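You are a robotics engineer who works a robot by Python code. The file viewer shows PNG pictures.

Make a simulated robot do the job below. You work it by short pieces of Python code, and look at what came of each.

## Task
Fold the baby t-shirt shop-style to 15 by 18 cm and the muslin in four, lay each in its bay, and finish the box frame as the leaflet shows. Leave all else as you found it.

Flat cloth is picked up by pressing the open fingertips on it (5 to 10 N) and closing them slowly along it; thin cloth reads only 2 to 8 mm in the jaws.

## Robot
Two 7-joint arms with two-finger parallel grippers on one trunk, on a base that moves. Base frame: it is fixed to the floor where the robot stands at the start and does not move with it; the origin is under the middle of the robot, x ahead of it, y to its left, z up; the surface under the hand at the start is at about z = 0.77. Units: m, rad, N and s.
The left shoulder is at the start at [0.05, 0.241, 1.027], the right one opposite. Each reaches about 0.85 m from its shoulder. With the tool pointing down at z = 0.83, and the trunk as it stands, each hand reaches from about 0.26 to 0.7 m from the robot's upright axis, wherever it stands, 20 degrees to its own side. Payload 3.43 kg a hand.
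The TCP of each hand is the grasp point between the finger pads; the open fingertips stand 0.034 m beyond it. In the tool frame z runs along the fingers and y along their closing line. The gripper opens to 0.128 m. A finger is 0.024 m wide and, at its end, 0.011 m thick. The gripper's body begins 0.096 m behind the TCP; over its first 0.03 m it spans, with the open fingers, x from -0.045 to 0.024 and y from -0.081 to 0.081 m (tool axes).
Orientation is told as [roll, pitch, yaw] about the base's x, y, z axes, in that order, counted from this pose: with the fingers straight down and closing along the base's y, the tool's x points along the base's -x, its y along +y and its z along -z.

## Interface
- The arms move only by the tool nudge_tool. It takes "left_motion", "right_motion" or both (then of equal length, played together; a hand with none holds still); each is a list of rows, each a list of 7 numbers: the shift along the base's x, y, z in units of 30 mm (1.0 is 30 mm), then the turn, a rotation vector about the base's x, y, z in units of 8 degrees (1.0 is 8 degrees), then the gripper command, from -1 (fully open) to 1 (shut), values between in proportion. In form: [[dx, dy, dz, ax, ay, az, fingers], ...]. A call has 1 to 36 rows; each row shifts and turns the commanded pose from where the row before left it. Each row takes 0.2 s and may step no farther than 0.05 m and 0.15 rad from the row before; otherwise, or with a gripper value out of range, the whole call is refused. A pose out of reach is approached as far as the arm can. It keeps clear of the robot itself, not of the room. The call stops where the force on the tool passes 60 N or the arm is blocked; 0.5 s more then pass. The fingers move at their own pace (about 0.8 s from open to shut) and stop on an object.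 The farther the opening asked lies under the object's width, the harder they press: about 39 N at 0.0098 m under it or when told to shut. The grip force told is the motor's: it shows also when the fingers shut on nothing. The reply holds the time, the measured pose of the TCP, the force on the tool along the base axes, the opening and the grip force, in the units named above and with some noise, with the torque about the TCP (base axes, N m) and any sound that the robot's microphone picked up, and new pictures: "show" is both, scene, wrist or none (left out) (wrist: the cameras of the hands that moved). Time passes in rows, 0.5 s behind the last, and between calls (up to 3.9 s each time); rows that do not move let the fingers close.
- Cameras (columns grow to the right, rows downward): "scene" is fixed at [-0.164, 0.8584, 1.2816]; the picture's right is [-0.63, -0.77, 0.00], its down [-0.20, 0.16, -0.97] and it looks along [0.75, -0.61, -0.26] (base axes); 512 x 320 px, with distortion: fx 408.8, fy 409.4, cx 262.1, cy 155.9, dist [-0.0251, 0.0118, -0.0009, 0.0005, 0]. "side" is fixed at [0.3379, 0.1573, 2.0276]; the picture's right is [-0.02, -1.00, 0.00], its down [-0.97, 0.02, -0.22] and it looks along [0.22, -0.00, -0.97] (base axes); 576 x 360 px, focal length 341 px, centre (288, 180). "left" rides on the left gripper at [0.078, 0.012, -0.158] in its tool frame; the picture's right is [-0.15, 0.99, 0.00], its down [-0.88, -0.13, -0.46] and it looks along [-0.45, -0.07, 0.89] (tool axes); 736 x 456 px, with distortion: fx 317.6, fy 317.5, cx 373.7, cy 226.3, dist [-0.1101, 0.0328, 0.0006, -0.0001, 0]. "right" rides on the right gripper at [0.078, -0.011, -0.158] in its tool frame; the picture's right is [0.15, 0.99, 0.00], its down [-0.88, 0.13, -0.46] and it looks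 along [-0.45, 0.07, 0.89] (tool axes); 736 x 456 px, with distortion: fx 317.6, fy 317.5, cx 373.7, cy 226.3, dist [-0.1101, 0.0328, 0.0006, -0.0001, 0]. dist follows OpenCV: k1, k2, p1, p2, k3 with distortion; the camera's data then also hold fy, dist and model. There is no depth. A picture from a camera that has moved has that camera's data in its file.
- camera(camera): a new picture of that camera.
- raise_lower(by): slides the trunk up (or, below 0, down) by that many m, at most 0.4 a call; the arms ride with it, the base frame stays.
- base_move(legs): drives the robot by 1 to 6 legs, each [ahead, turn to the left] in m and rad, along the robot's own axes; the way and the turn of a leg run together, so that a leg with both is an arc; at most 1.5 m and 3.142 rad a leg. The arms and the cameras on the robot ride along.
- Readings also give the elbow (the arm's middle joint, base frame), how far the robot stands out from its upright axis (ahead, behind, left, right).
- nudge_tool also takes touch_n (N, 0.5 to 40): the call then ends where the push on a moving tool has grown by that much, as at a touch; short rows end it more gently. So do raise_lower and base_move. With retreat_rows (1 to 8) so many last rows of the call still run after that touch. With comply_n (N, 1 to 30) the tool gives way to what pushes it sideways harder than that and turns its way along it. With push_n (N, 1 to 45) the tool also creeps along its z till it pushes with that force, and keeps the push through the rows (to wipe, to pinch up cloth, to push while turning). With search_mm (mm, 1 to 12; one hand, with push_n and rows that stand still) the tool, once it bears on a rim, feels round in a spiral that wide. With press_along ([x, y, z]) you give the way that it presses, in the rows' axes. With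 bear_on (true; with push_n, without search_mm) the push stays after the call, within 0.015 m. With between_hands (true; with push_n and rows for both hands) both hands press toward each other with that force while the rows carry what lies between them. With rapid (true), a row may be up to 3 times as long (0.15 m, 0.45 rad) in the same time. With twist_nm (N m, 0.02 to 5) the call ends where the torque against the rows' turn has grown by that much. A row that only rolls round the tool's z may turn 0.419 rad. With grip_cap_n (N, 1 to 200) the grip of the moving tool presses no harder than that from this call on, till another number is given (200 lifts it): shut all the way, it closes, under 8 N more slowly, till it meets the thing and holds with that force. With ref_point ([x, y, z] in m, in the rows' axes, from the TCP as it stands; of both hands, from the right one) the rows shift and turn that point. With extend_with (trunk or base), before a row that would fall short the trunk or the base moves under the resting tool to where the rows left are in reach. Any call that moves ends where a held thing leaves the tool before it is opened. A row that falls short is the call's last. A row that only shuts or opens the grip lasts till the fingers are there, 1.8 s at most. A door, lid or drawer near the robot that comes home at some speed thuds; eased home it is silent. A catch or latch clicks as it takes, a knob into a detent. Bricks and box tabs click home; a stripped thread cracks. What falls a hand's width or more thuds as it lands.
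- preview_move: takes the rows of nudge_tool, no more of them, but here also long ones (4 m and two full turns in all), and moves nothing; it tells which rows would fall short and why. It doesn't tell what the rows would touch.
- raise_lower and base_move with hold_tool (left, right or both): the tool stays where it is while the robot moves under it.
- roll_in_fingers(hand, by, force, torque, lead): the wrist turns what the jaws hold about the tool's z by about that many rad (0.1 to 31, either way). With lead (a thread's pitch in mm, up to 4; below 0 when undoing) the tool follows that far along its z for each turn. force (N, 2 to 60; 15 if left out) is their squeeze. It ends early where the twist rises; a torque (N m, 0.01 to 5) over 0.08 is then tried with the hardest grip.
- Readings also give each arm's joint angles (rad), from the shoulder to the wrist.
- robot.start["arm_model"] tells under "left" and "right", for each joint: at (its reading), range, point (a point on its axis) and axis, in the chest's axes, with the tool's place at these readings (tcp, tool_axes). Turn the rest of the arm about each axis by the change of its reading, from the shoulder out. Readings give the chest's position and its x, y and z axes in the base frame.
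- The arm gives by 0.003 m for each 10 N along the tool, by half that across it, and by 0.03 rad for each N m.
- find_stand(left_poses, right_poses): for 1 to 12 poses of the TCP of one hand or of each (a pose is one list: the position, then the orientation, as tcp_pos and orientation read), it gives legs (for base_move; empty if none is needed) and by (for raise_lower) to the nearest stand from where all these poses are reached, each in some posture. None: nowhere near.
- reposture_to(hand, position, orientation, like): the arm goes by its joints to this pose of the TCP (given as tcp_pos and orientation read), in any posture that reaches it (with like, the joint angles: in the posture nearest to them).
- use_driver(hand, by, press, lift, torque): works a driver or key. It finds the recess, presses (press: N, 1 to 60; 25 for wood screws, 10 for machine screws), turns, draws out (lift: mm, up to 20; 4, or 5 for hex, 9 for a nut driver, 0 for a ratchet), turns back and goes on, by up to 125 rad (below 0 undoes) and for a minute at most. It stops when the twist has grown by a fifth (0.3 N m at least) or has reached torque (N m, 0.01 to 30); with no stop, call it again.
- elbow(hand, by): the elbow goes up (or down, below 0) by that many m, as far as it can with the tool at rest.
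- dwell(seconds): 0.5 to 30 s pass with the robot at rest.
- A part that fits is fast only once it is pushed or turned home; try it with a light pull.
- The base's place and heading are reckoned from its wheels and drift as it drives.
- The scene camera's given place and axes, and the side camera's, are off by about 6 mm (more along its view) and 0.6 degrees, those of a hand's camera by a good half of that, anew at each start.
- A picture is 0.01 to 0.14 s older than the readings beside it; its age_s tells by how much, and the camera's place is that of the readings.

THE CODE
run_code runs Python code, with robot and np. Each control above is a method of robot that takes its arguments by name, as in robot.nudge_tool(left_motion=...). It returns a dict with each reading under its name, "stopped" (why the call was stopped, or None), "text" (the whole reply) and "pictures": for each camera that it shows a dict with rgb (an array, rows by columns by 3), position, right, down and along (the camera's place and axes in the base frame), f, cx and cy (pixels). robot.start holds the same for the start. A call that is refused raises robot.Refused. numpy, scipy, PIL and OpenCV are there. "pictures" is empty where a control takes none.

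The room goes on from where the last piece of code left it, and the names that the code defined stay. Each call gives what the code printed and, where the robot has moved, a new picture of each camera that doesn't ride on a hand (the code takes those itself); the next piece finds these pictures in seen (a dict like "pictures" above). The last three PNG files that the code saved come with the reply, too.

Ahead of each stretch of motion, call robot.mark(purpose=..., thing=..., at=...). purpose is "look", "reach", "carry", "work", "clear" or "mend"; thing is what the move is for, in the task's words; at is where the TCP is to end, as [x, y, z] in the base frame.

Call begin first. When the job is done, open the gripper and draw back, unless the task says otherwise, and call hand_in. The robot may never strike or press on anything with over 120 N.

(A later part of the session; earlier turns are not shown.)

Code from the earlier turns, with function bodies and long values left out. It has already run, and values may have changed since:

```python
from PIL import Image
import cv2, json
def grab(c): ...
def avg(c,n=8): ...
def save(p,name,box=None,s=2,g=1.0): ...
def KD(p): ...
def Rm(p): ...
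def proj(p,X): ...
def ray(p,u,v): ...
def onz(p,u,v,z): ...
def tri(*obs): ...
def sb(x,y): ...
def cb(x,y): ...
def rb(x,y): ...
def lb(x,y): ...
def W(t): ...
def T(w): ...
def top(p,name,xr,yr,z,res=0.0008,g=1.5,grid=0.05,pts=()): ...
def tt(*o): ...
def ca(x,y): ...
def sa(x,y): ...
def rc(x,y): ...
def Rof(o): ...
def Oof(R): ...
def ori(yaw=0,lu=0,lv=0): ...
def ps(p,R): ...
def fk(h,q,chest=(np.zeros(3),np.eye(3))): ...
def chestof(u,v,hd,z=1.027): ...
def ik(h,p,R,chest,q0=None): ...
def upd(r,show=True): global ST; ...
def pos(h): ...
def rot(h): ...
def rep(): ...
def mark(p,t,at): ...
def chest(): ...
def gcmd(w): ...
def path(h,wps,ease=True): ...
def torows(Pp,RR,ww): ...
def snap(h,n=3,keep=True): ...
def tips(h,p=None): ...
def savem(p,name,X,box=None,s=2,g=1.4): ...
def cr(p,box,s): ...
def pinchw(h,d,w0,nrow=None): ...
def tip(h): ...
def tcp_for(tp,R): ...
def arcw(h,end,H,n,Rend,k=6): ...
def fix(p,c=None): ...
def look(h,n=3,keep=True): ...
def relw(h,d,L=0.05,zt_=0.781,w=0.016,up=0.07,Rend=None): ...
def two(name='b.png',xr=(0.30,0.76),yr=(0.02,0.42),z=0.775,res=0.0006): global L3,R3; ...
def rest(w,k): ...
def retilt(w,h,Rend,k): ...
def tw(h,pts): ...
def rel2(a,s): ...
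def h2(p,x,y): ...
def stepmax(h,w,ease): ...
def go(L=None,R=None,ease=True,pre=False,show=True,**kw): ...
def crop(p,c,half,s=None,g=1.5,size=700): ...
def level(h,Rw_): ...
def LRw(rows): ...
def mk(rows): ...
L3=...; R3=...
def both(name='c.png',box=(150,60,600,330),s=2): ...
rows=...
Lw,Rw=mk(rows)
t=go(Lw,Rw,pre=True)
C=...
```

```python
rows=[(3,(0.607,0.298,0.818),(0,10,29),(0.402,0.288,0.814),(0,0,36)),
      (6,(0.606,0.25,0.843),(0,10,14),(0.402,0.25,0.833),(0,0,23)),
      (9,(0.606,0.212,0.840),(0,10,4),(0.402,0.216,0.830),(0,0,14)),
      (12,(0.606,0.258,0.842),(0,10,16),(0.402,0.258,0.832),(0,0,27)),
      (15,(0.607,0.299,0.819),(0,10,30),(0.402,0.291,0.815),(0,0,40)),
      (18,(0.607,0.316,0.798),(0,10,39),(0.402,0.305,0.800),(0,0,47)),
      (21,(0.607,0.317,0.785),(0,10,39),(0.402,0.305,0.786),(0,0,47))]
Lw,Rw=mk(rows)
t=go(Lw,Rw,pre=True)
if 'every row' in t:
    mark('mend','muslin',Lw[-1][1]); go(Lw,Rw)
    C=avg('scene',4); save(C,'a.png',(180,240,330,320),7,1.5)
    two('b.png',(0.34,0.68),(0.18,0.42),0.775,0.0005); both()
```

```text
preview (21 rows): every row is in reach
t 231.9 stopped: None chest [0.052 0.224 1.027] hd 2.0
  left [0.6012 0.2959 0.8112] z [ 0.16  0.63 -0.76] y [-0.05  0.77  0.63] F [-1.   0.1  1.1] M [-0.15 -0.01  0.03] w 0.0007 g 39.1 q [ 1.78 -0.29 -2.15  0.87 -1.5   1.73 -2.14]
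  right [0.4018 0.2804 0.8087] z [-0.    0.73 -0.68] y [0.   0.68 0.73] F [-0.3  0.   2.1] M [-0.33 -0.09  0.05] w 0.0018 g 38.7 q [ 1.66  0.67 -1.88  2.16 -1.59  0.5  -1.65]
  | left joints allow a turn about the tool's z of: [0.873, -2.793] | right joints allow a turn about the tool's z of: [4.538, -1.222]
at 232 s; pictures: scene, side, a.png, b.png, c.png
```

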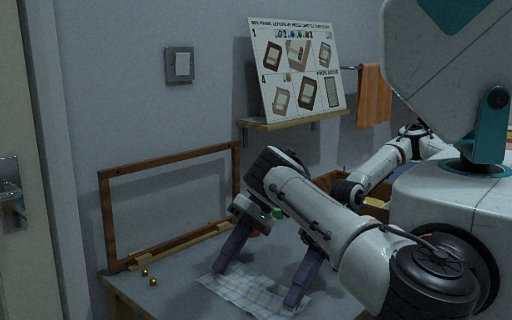

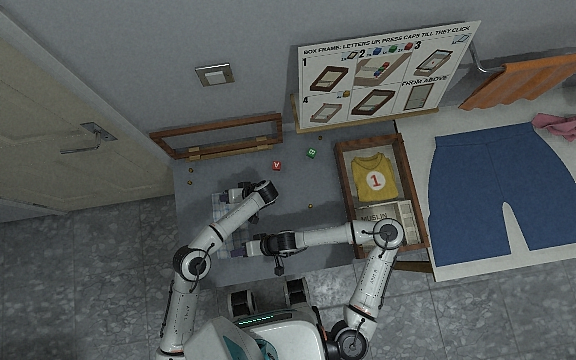

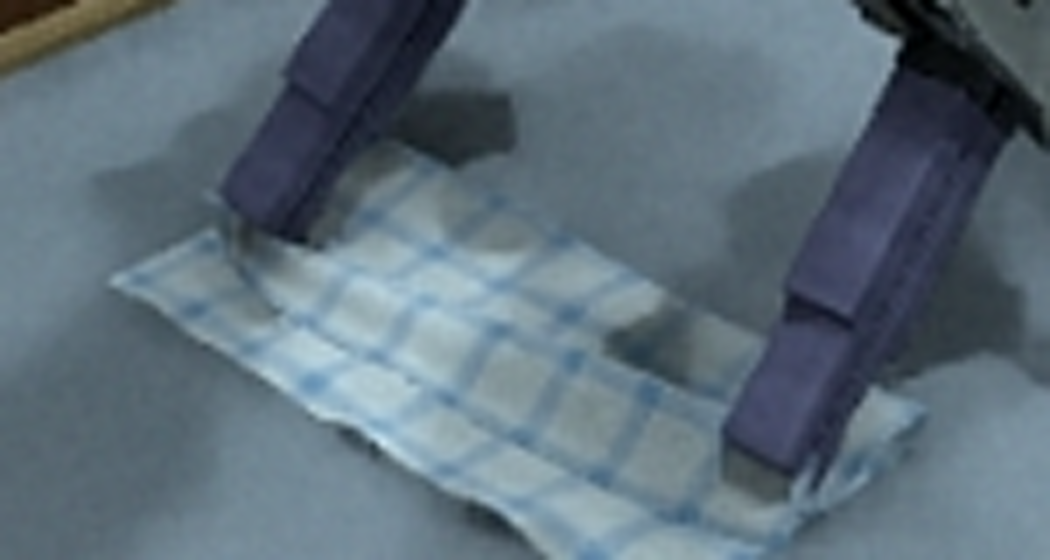

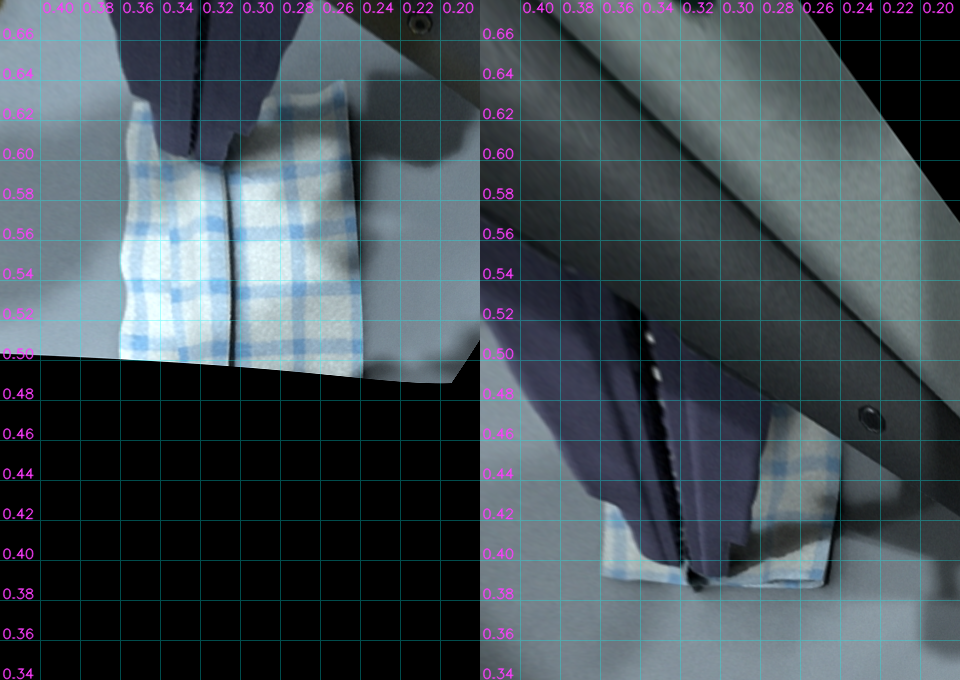

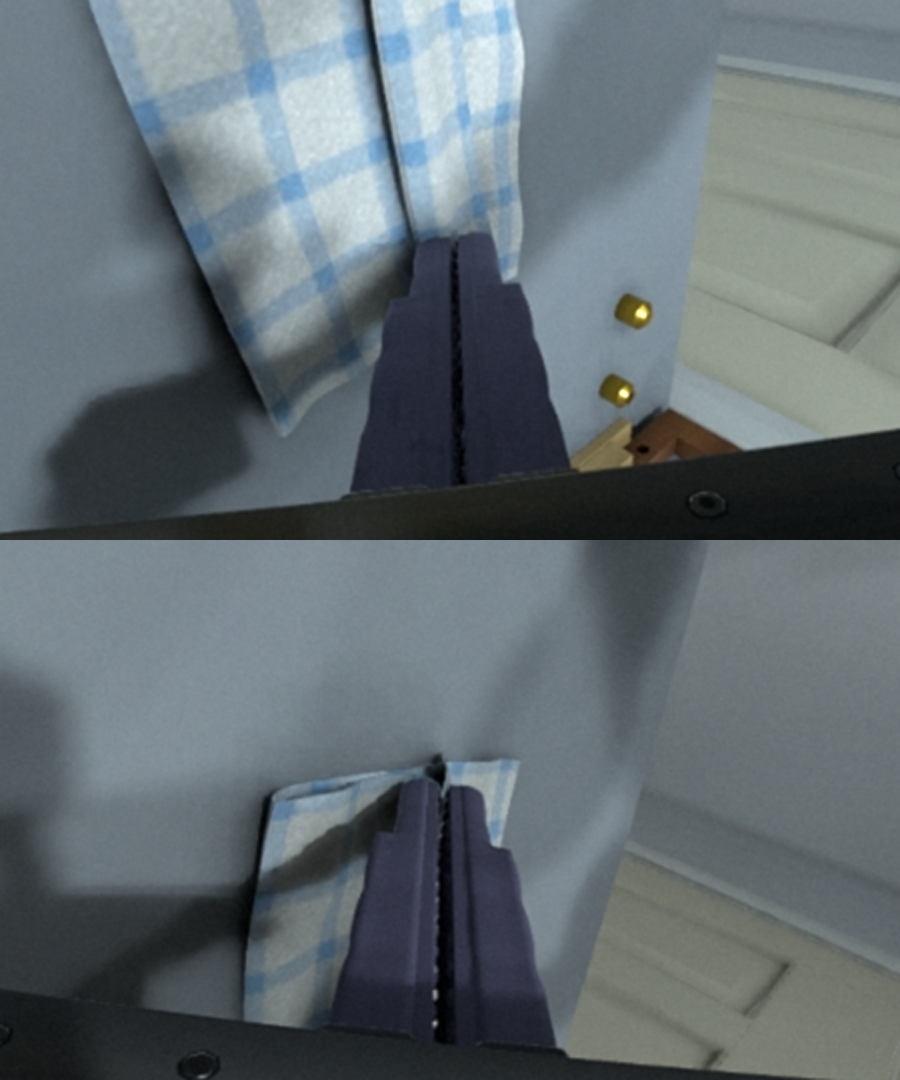

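```python
def brush(h,lu,lean0,L,zc):
    a=tip(h); o=[]
    for k,dv,lean,w,dz in [(2,0,lean0,0.016,0),(4,0.004,lean0*0.8,0.016,0),(8,L*0.55,lean0*0.3,0.016,0),(11,L,0,0.016,0.001),(16,L+0.005,0,0.036,0.075)]:
        s,c=np.sin(np.radians(lean)),np.cos(np.radians(lean))
        p=np.array([a[0],a[1]+dv+0.008*c,zc+dz+(0.008+0.011)*s])
        o.append((k,p,ori(0,lu,lean),w))
    return tw(h,o)
Lw=brush('left',10,39,0.045,0.779); Rw=brush('right',0,47,0.055,0.7775)
t=go(Lw,Rw,pre=True)
if 'every row' in t:
    mark('clear','muslin',Lw[-1][1]); go(Lw,Rw)
    C=avg('scene',4); save(C,'a.png',(180,240,330,320),7,1.5)
    two('b.png',(0.34,0.68),(0.18,0.42),0.775,0.0005); both()
```

```text
preview (16 rows): every row is in reach
t 235.6 stopped: None chest [0.052 0.224 1.026] hd 2.0
  left [0.6005 0.375  0.8873] z [ 0.17  0.   -0.98] y [-0.  1.  0.] F [-1.3  0.4 -0.4] M [ 0.02 -0.36 -0.11] w 0.036 g 0.1 q [ 1.97  0.45 -1.88  1.44 -1.33  1.39 -2.24]
  right [0.4017 0.373  0.8875] z [ 0.  0. -1.] y [-0.01  1.    0.  ] F [ 0.8  0.9 -0.2] M [-0.2   0.09  0.04] w 0.036 g 0.1 q [ 2.01 -0.19 -1.7   1.39 -1.11  1.44 -1.58]
  | left joints allow a turn about the tool's z of: [0.698, -5.411] | right joints allow a turn about the tool's z of: [1.571, -1.396]
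at 236 s; pictures: scene, side, a.png, b.png, c.png
```

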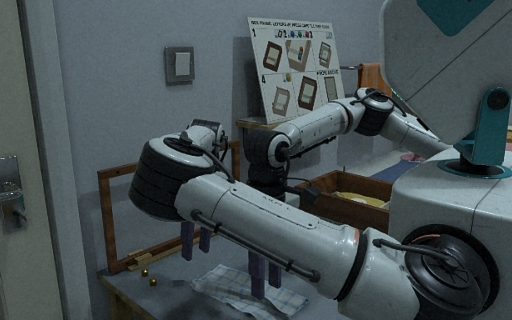

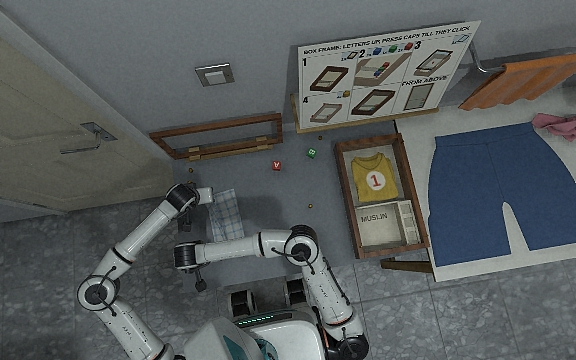

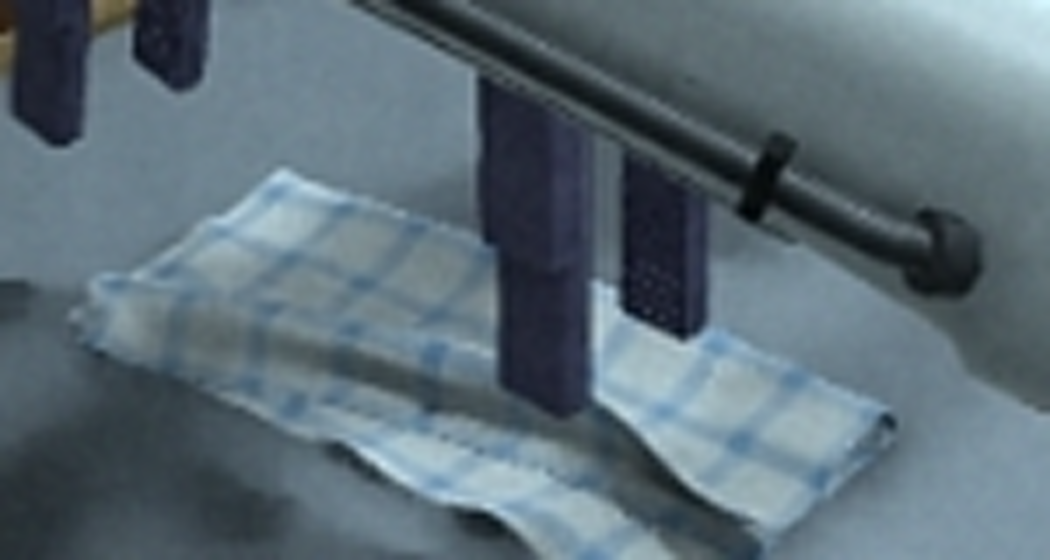

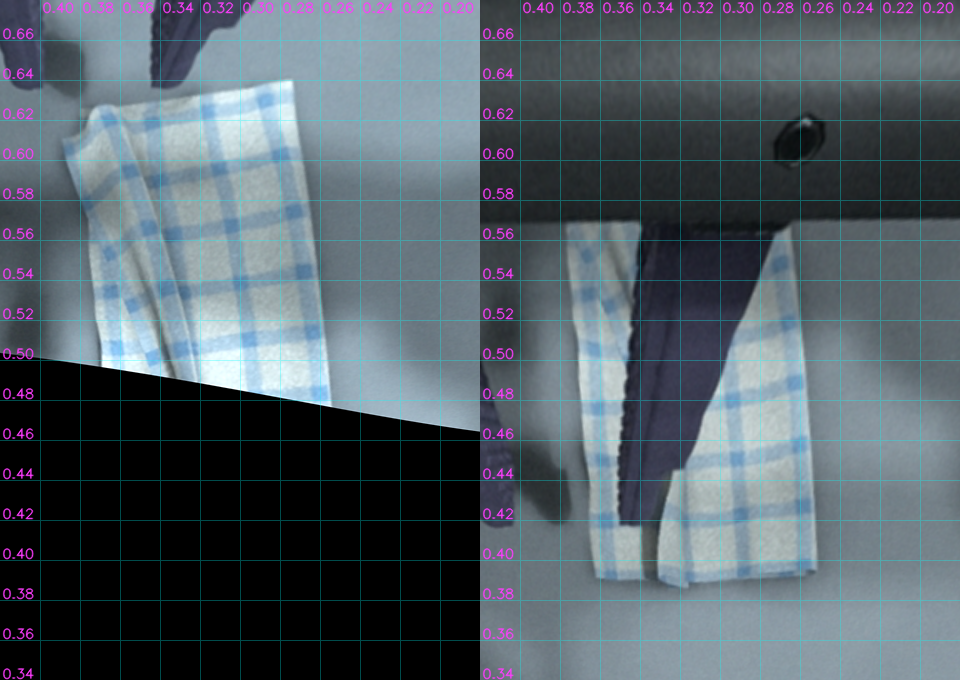

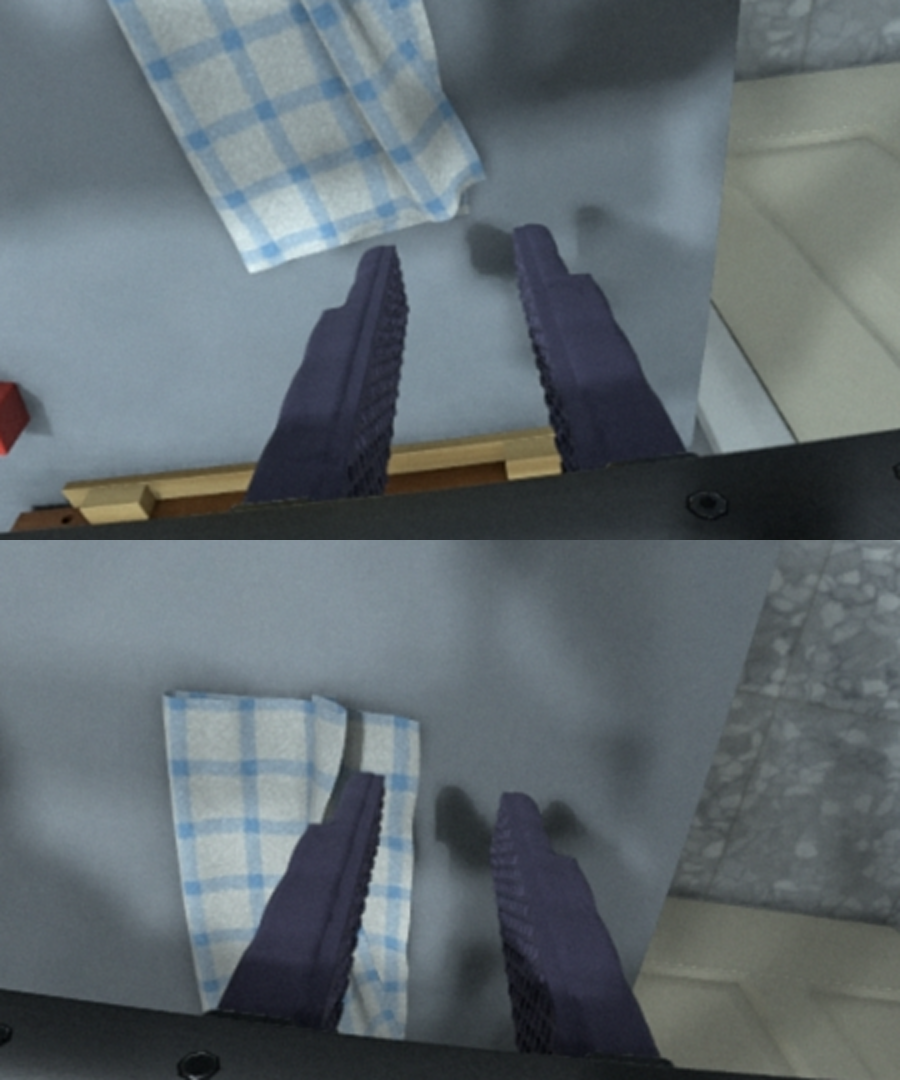

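```python
R3=look('right',10,False); L3=look('left',10,False); C=avg('scene',16); S=avg('side',12)
save(R3,'a.png',(220,120,380,320),5,1.6)
save(L3,'b.png',(180,0,410,210),5,1.5)
save(C,'c.png',(185,255,315,320),9,1.7)
```

```text
at 236 s; pictures: a.png, b.png, c.png
```

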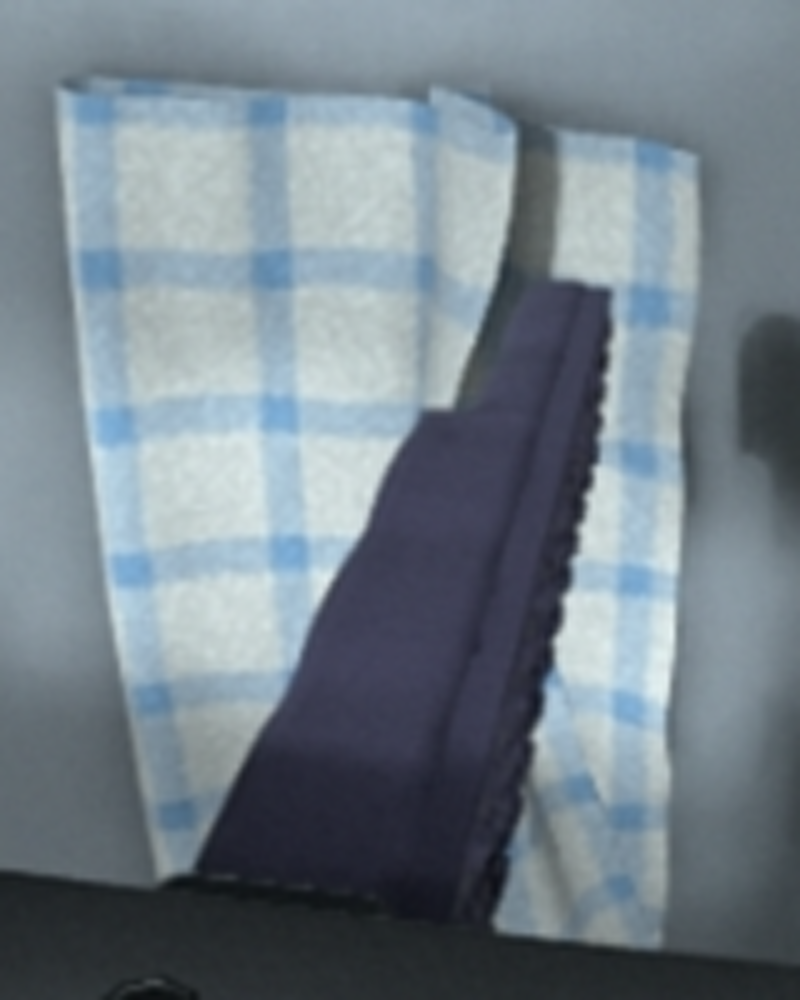

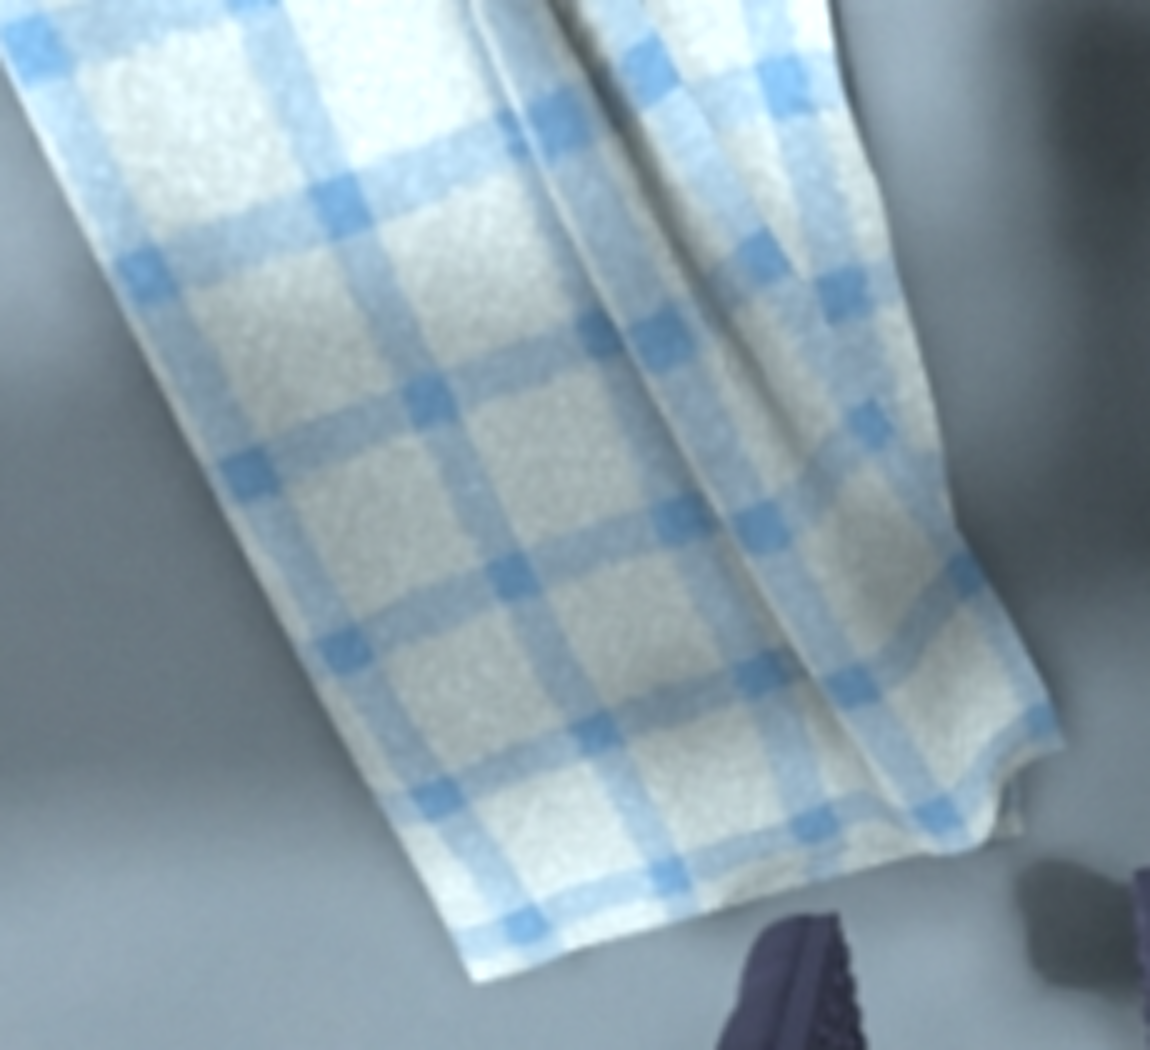

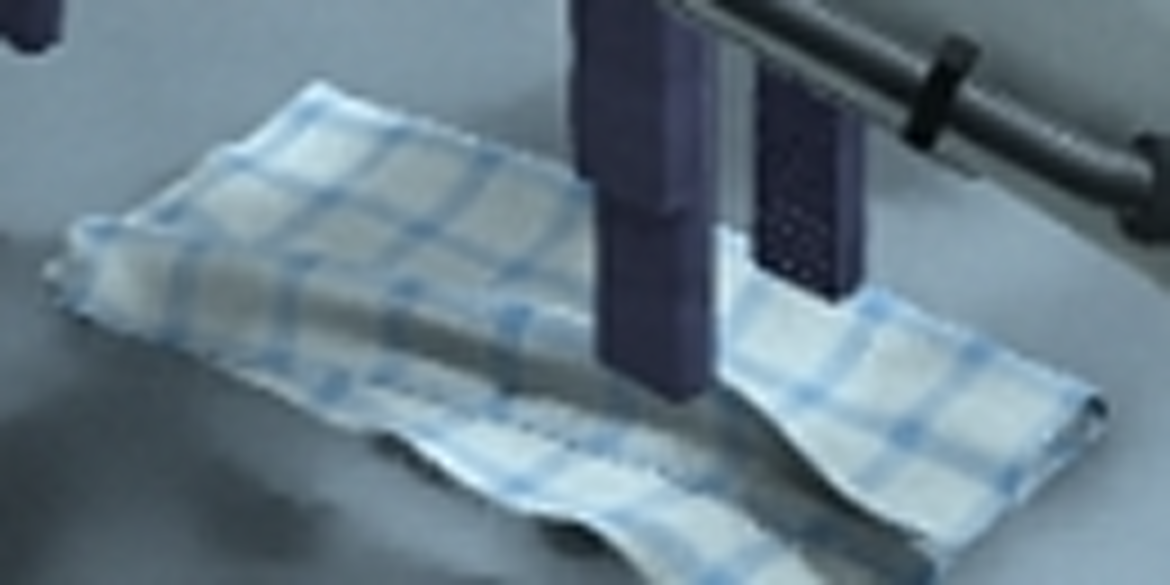

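```python
Lw=tw('left',[(6,(0.585,0.40,0.86),ori(35,6,-12),0.02),(13,(0.49,0.375,0.835),ori(85,0,-27),0.0),(16,(0.48,0.35,0.815),ori(90,0,-28),0.0)])
Rw=tw('right',[(6,(0.42,0.30,0.85),ori(-35,0,12),0.055),(13,(0.475,0.272,0.825),ori(-85,0,27),0.08),(16,(0.48,0.275,0.80),ori(-90,0,28),0.08)])
t=go(Lw,Rw,pre=True)
if 'every row' in t:
    mark('mend','muslin',Lw[-1][1]); go(Lw,Rw)
    C=avg('scene',4); save(C,'a.png',(180,240,330,320),7,1.5)
    two('b.png',(0.36,0.66),(0.22,0.42),0.775,0.0004); both(box=(150,0,600,300))
```

```text
preview (18 rows): every row is in reach
t 239.6 stopped: None chest [0.052 0.224 1.027] hd 2.0
  left [0.4808 0.3653 0.8447] z [-0.   -0.47 -0.88] y [-1.  0.  0.] F [-1.4  0.2 -0.9] M [-0.11 -0.35  0.17] w 0.0 g 30.1 q [ 1.94  0.87 -1.95  1.89 -1.04  1.04 -0.77]
  right [0.4799 0.2592 0.8294] z [ 0.    0.47 -0.88] y [ 1.   -0.01 -0.  ] F [-1.1 -0.4  0.7] M [ 0.09 -0.14  0.01] w 0.0799 g 0.1 q [ 1.95  0.45 -1.99  1.83 -1.12  0.79 -0.36]
  | left joints allow a turn about the tool's z of: [2.269, -4.189] | right joints allow a turn about the tool's z of: [4.189, -2.618]
at 240 s; pictures: scene, side, a.png, b.png, c.png
```

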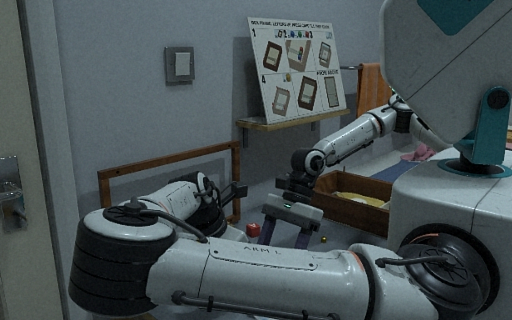

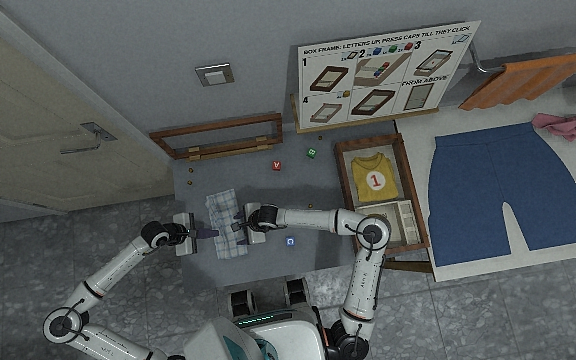

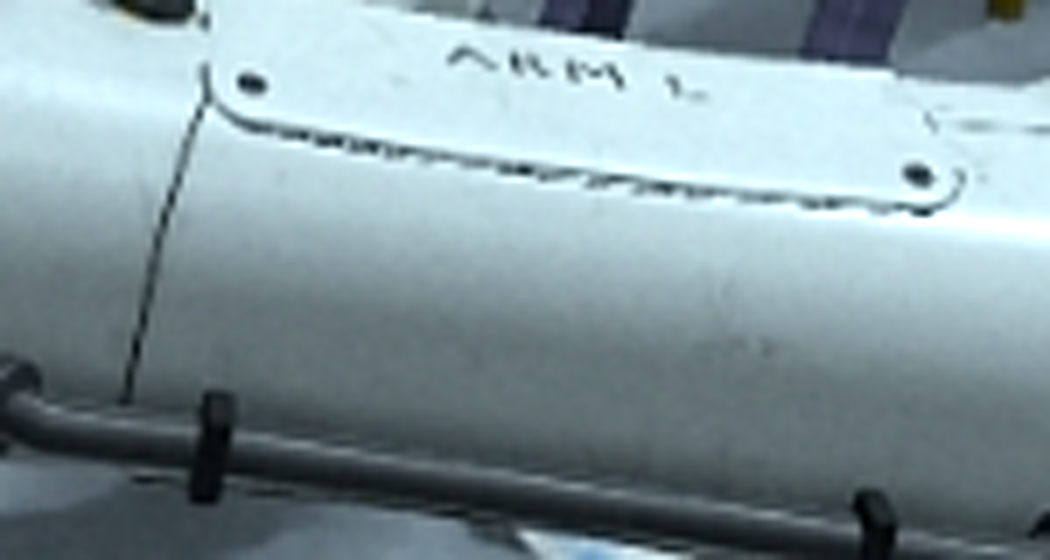

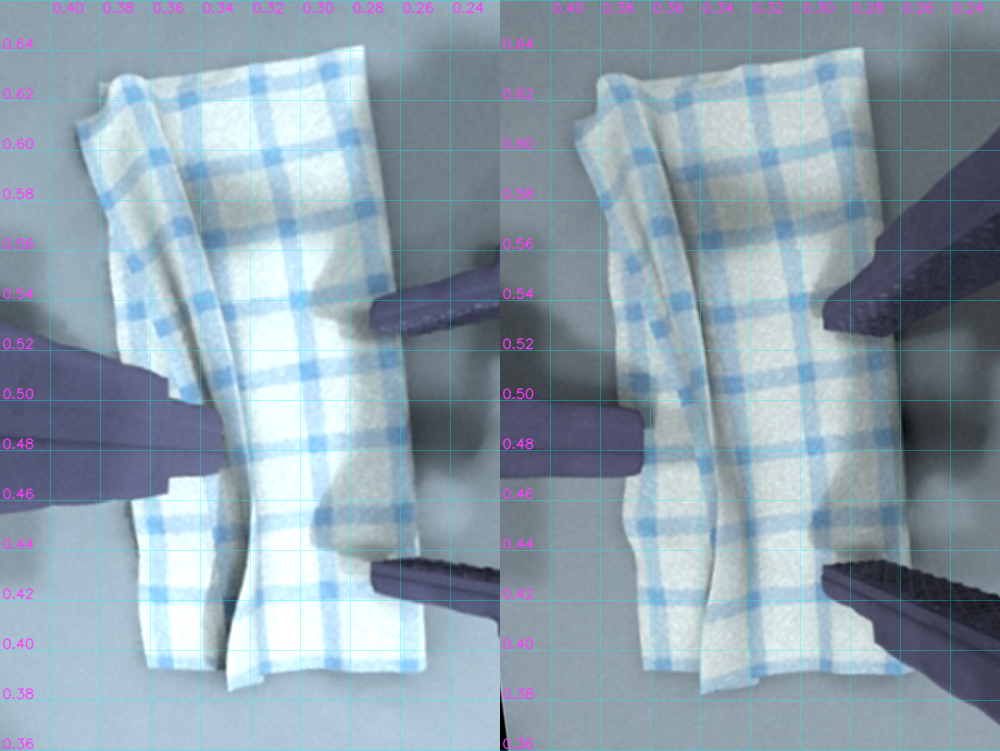

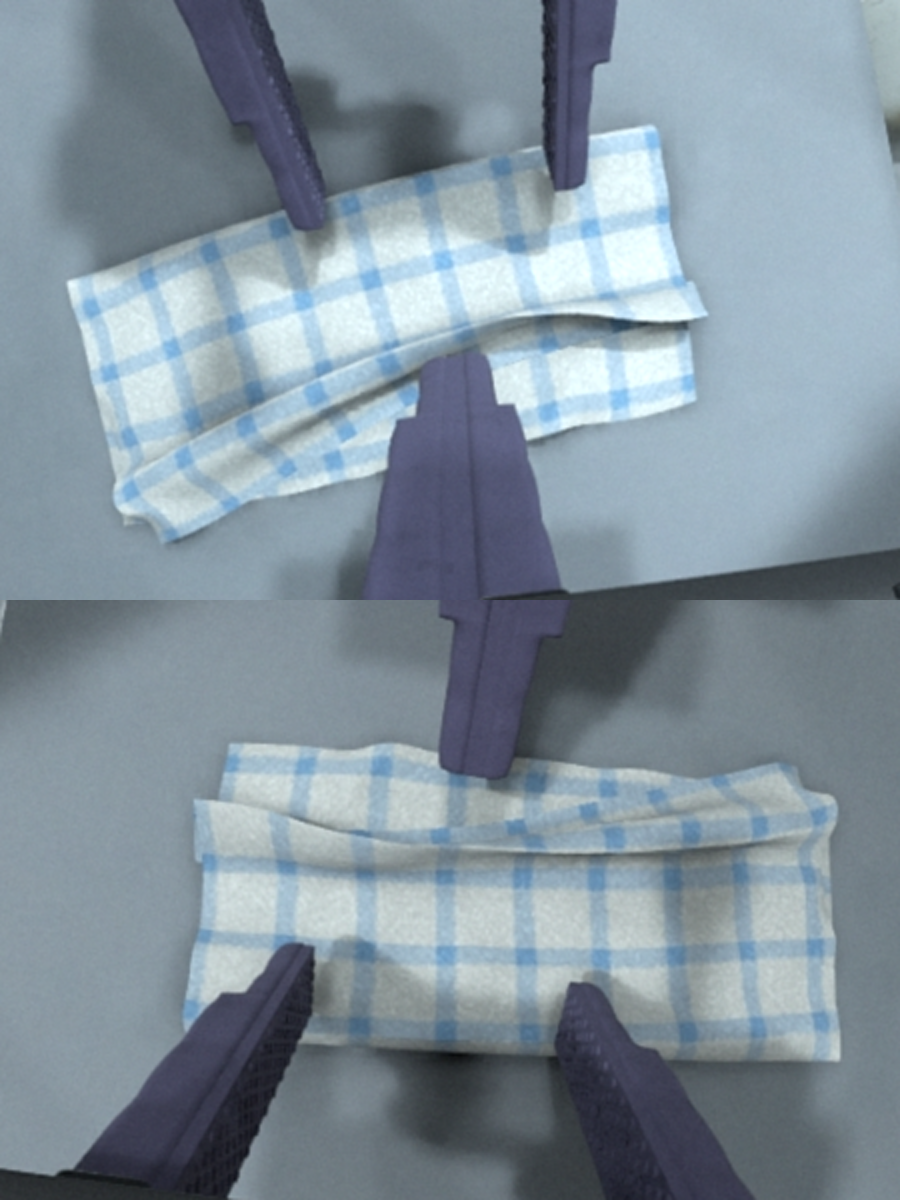

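```python
Lw=tw('left',[(2,(0.488,0.343,0.799),ori(90,0,-28),0.0),(5,(0.49,0.3305,0.782),ori(90,0,-28),0.0)])
Rw=tw('right',[(2,(0.48,0.28,0.789),ori(-90,0,28),0.08),(5,(0.48,0.28,0.781),ori(-90,0,28),0.08)])
mark('mend','muslin',Lw[-1][1]); go(Lw,Rw)
r=robot.nudge_tool(right_motion=[[0,0,0,0,0,0,gcmd(0.08)]]*4,push_n=12,bear_on=True,press_along=[0,0,-1]); upd(r)
print(tip('left'),tip('right'))
two('b.png',(0.36,0.66),(0.22,0.42),0.775,0.0004); both(box=(150,0,600,300))
```

```text
t 241.1 stopped: None chest [0.052 0.224 1.026] hd 2.0
  left [0.4904 0.3469 0.812 ] z [-0.   -0.47 -0.88] y [-1.  0.  0.] F [-2.1  0.5 -0.7] M [-0.28 -0.42  0.19] w 0.0 g 29.9 q [ 1.89  0.8  -2.    1.85 -1.06  0.94 -0.77]
  right [0.48   0.2647 0.8114] z [-0.    0.47 -0.88] y [1. 0. 0.] F [ 0.1 -1.1  1.1] M [0.16 0.06 0.02] w 0.0799 g 0.0 q [ 1.92  0.43 -2.01  1.82 -1.14  0.76 -0.36]
  | left joints allow a turn about the tool's z of: [2.269, -4.189] | right joints allow a turn about the tool's z of: [4.189, -2.618]
t 242.1 stopped: None chest [0.051 0.224 1.026] hd 2.0
  left [0.4898 0.3468 0.8125] z [-0.   -0.47 -0.88] y [-1.  0.  0.] F [-2.3  0.  -0.3] M [-0.14 -0.48  0.18] w 0.0 g 30.5 q [ 1.89  0.8  -2.    1.85 -1.06  0.94 -0.77]
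  right [0.4802 0.2649 0.8076] z [ 0.    0.47 -0.88] y [1. 0. 0.] F [-1.7 -3.3 12.7] M [ 0.12  0.18 -0.02] w 0.0799 g 0.4 q [ 1.91  0.43 -2.01  1.82 -1.16  0.75 -0.36]
  | right joints allow a turn about the tool's z of: [4.189, -2.618]
[0.4897344  0.33082625 0.78250074] [0.48016804 0.28098088 0.77766499]
at 242 s; pictures: scene, side, b.png, c.png
```

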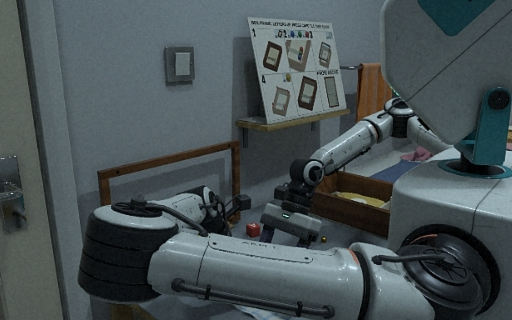

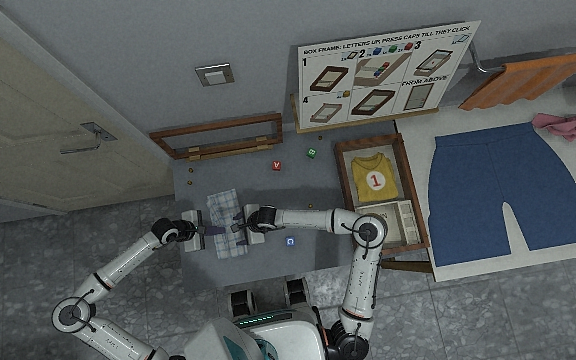

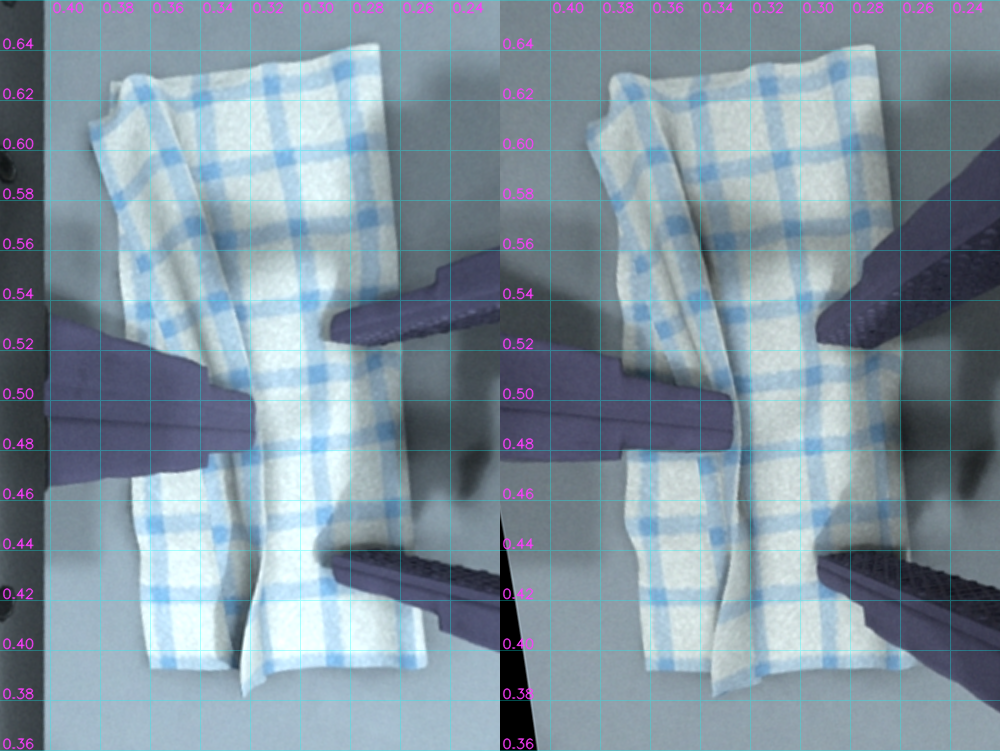

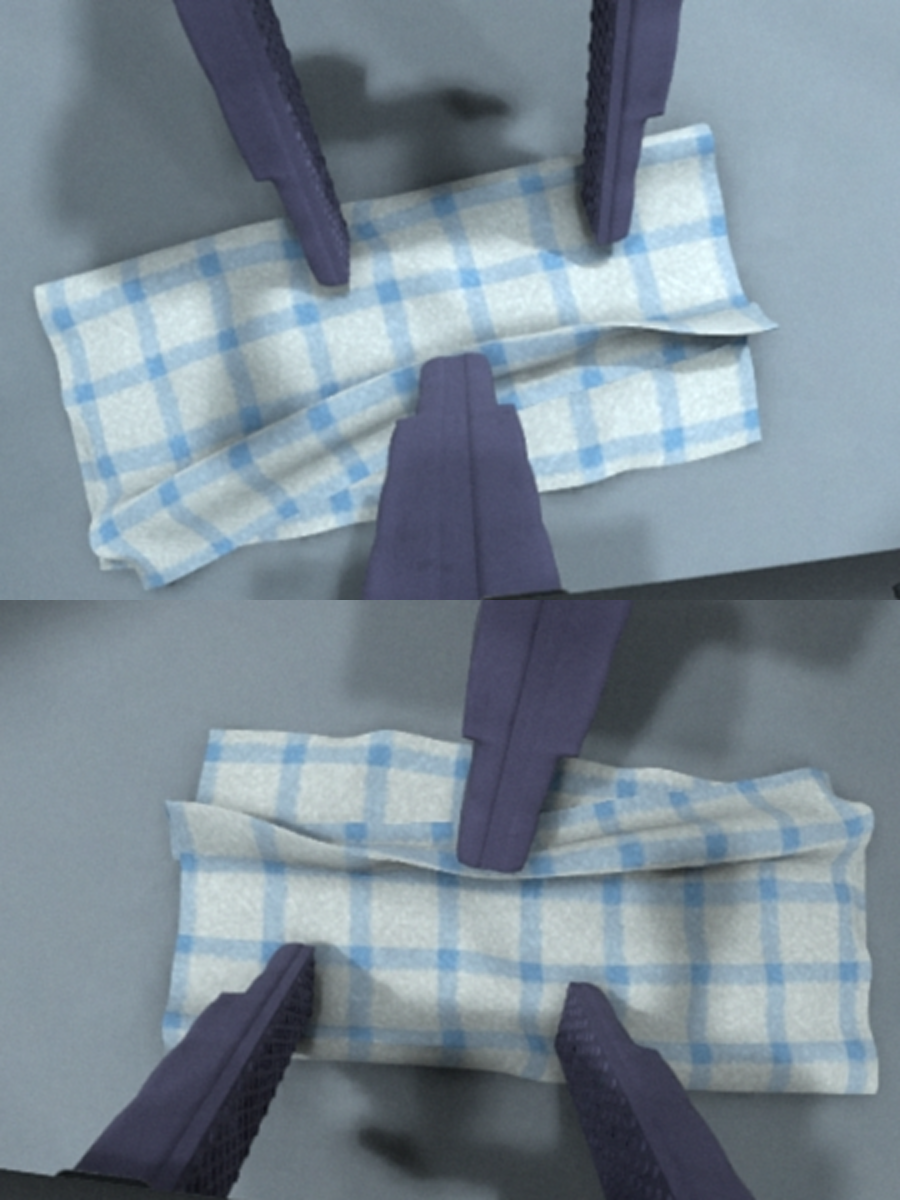

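```python
def rowsv(steps,w):
    return [[*map(float,W(np.array(s,float))/0.03),0,0,0,gcmd(w)] for s in steps]
mark('mend','muslin',pos('left')+[0,0.027,-0.004])
st=[(0,-0.003,-0.002),(0,0,0),(0,0,0),(0,0,0)]+[(0,0.0035,0)]*9
r=robot.nudge_tool(left_motion=rowsv(st,0.0),push_n=5,press_along=[0,0,-1]); upd(r)
print(tip('left'),tip('right'))
two('b.png',(0.36,0.66),(0.22,0.42),0.775,0.0004); both(box=(150,0,600,300))
```

```text
t 245.2 stopped: None chest [0.051 0.224 1.026] hd 2.0
  left [0.4897 0.3741 0.8074] z [ 0.01 -0.47 -0.88] y [-1.    0.   -0.01] F [-2.6 -2.4  3.9] M [-0.14 -0.64  0.12] w 0.0 g 30.7 q [ 1.88  0.87 -2.    1.86 -1.07  0.97 -0.84]
  right [0.4802 0.265  0.8076] z [ 0.    0.47 -0.88] y [1. 0. 0.] F [-0.9 -2.6 11.8] M [0.13 0.17 0.  ] w 0.0799 g 0.1 q [ 1.91  0.43 -2.01  1.82 -1.15  0.75 -0.36]
  | left joints allow a turn about the tool's z of: [2.269, -4.189]
[0.48998522 0.35800013 0.77746642] [0.48020036 0.28107996 0.77766506]
at 245 s; pictures: scene, side, b.png, c.png
```

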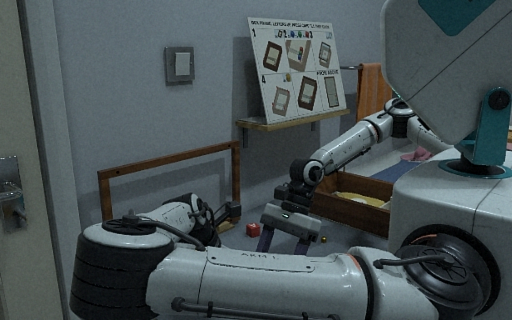

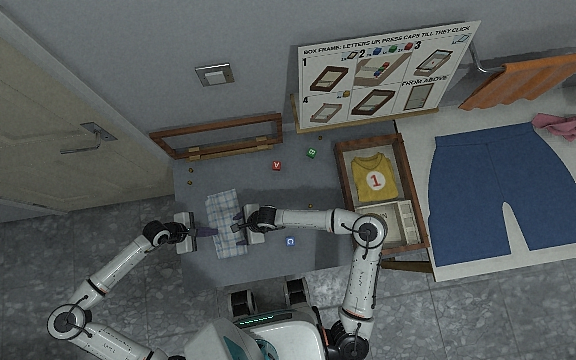

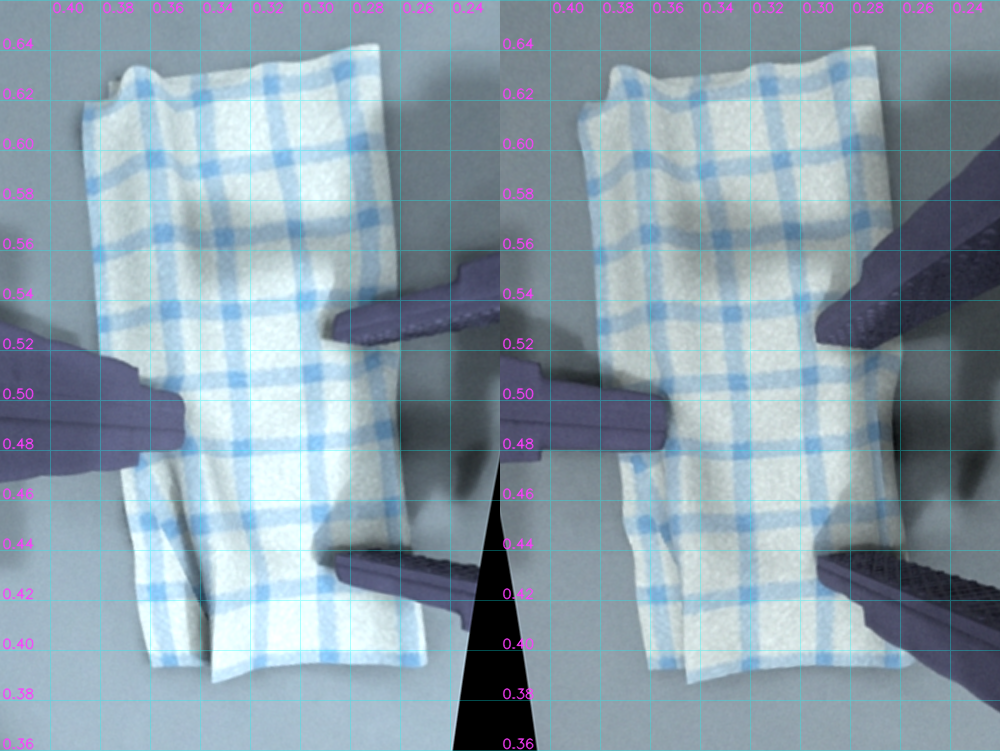

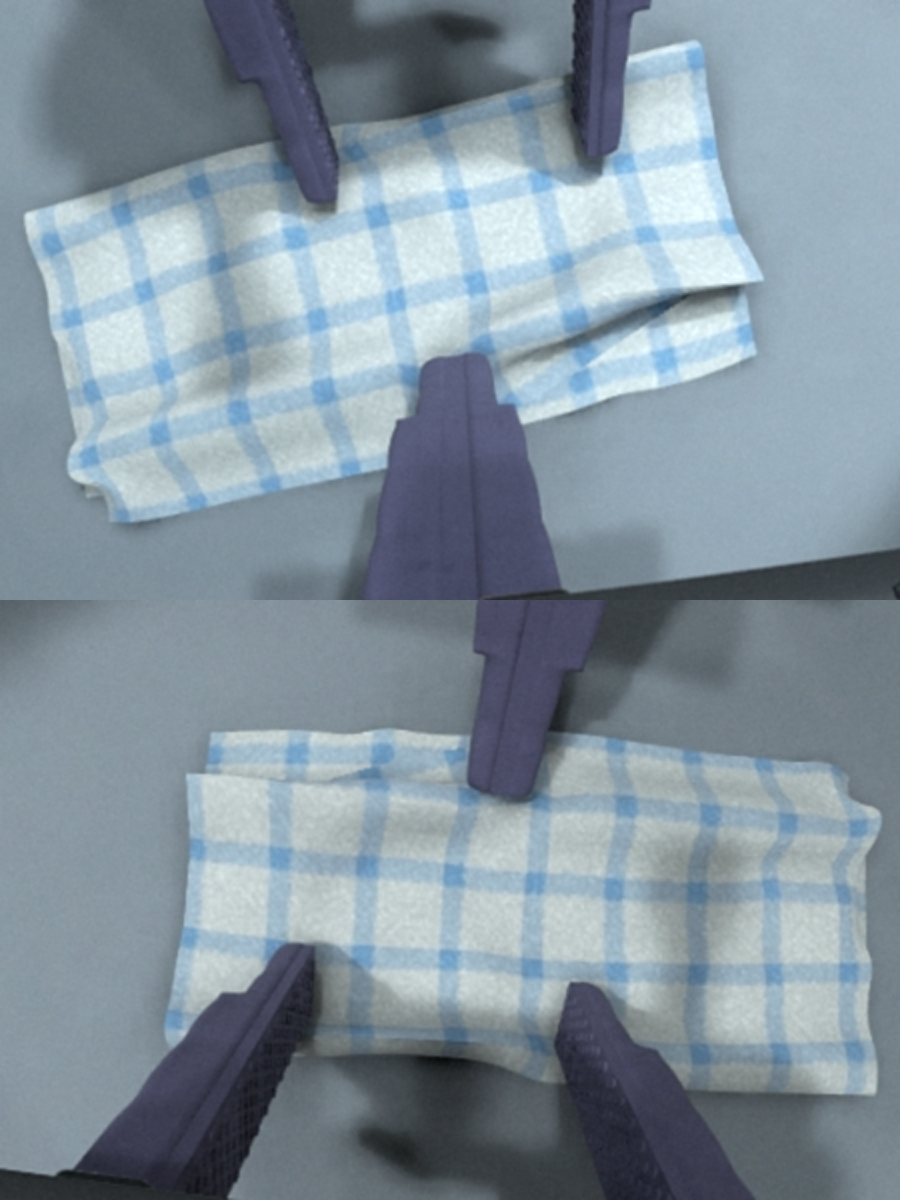

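```python
Lw=tw('left',[(2,(0.484,0.360,0.786),ori(90,0,-28),0.0),(5,(0.452,0.352,0.785),ori(90,0,-28),0.0),(7,(0.449,0.341,0.782),ori(90,0,-28),0.0)])
mark('mend','muslin',Lw[-1][1]+[0,0.02,0]); go(Lw,None,show=False); print(tip('left'))
two('a.png',(0.36,0.56),(0.22,0.42),0.775,0.0003)
```

```text
[0.44850296 0.34322538 0.77888507]
at 247 s; pictures: scene, side, a.png
```

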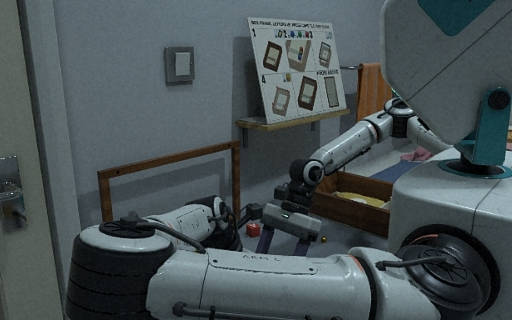

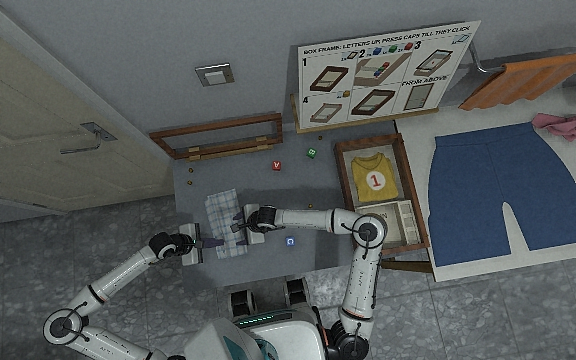

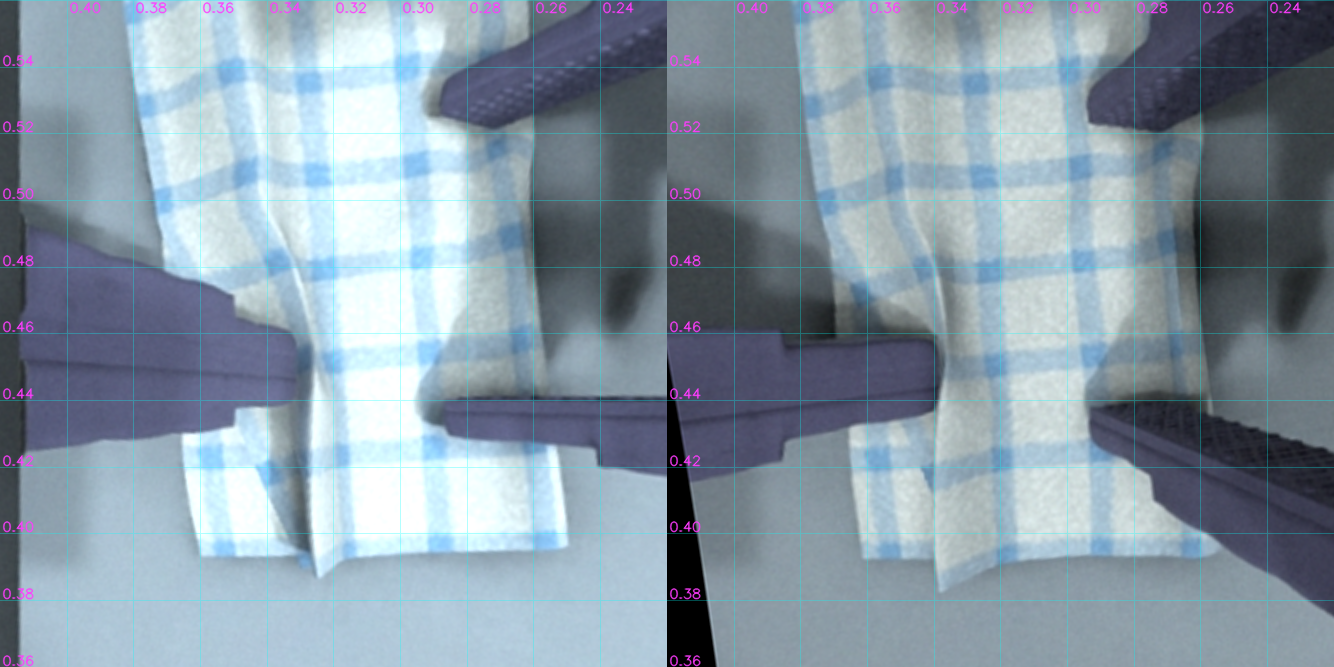

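```python
mark('mend','muslin',pos('left')+[-0.024,0.012,0])
st=[(-0.006,-0.002,0.001),(-0.009,-0.006,0.001),(-0.006,-0.004,-0.001)]
r=robot.nudge_tool(left_motion=rowsv(st,0.0)); upd(r,False); print(tip('left'))
st=[(0,0,-0.001),(0,0,0),(0,0,0)]+[(-0.0005,0.0035,0)]*7
r=robot.nudge_tool(left_motion=rowsv(st,0.0),push_n=5,press_along=[0,0,-1]); upd(r)
print(tip('left'),tip('right'))
two('b.png',(0.36,0.66),(0.22,0.42),0.775,0.0004)
```

```text
[0.42767679 0.33070058 0.78038507]
t 250.4 stopped: None chest [0.051 0.224 1.026] hd 2.0
  left [0.4253 0.3702 0.8074] z [-0.   -0.47 -0.88] y [-1.  0.  0.] F [-2.2 -4.3  6.2] M [ 0.44 -0.6   0.16] w 0.0 g 30.2 q [ 1.92  0.99 -2.02  2.11 -1.18  0.94 -0.67]
  right [0.4802 0.265  0.8076] z [ 0.    0.47 -0.88] y [1. 0. 0.] F [-1.1 -2.7 11.9] M [ 0.14  0.17 -0.02] w 0.0799 g 0.1 q [ 1.91  0.43 -2.01  1.82 -1.15  0.75 -0.36]
  | left joints allow a turn about the tool's z of: [2.269, -3.84]
[0.42514439 0.35418242 0.77740106] [0.48018248 0.28107983 0.77766499]
at 250 s; pictures: scene, side, b.png
```

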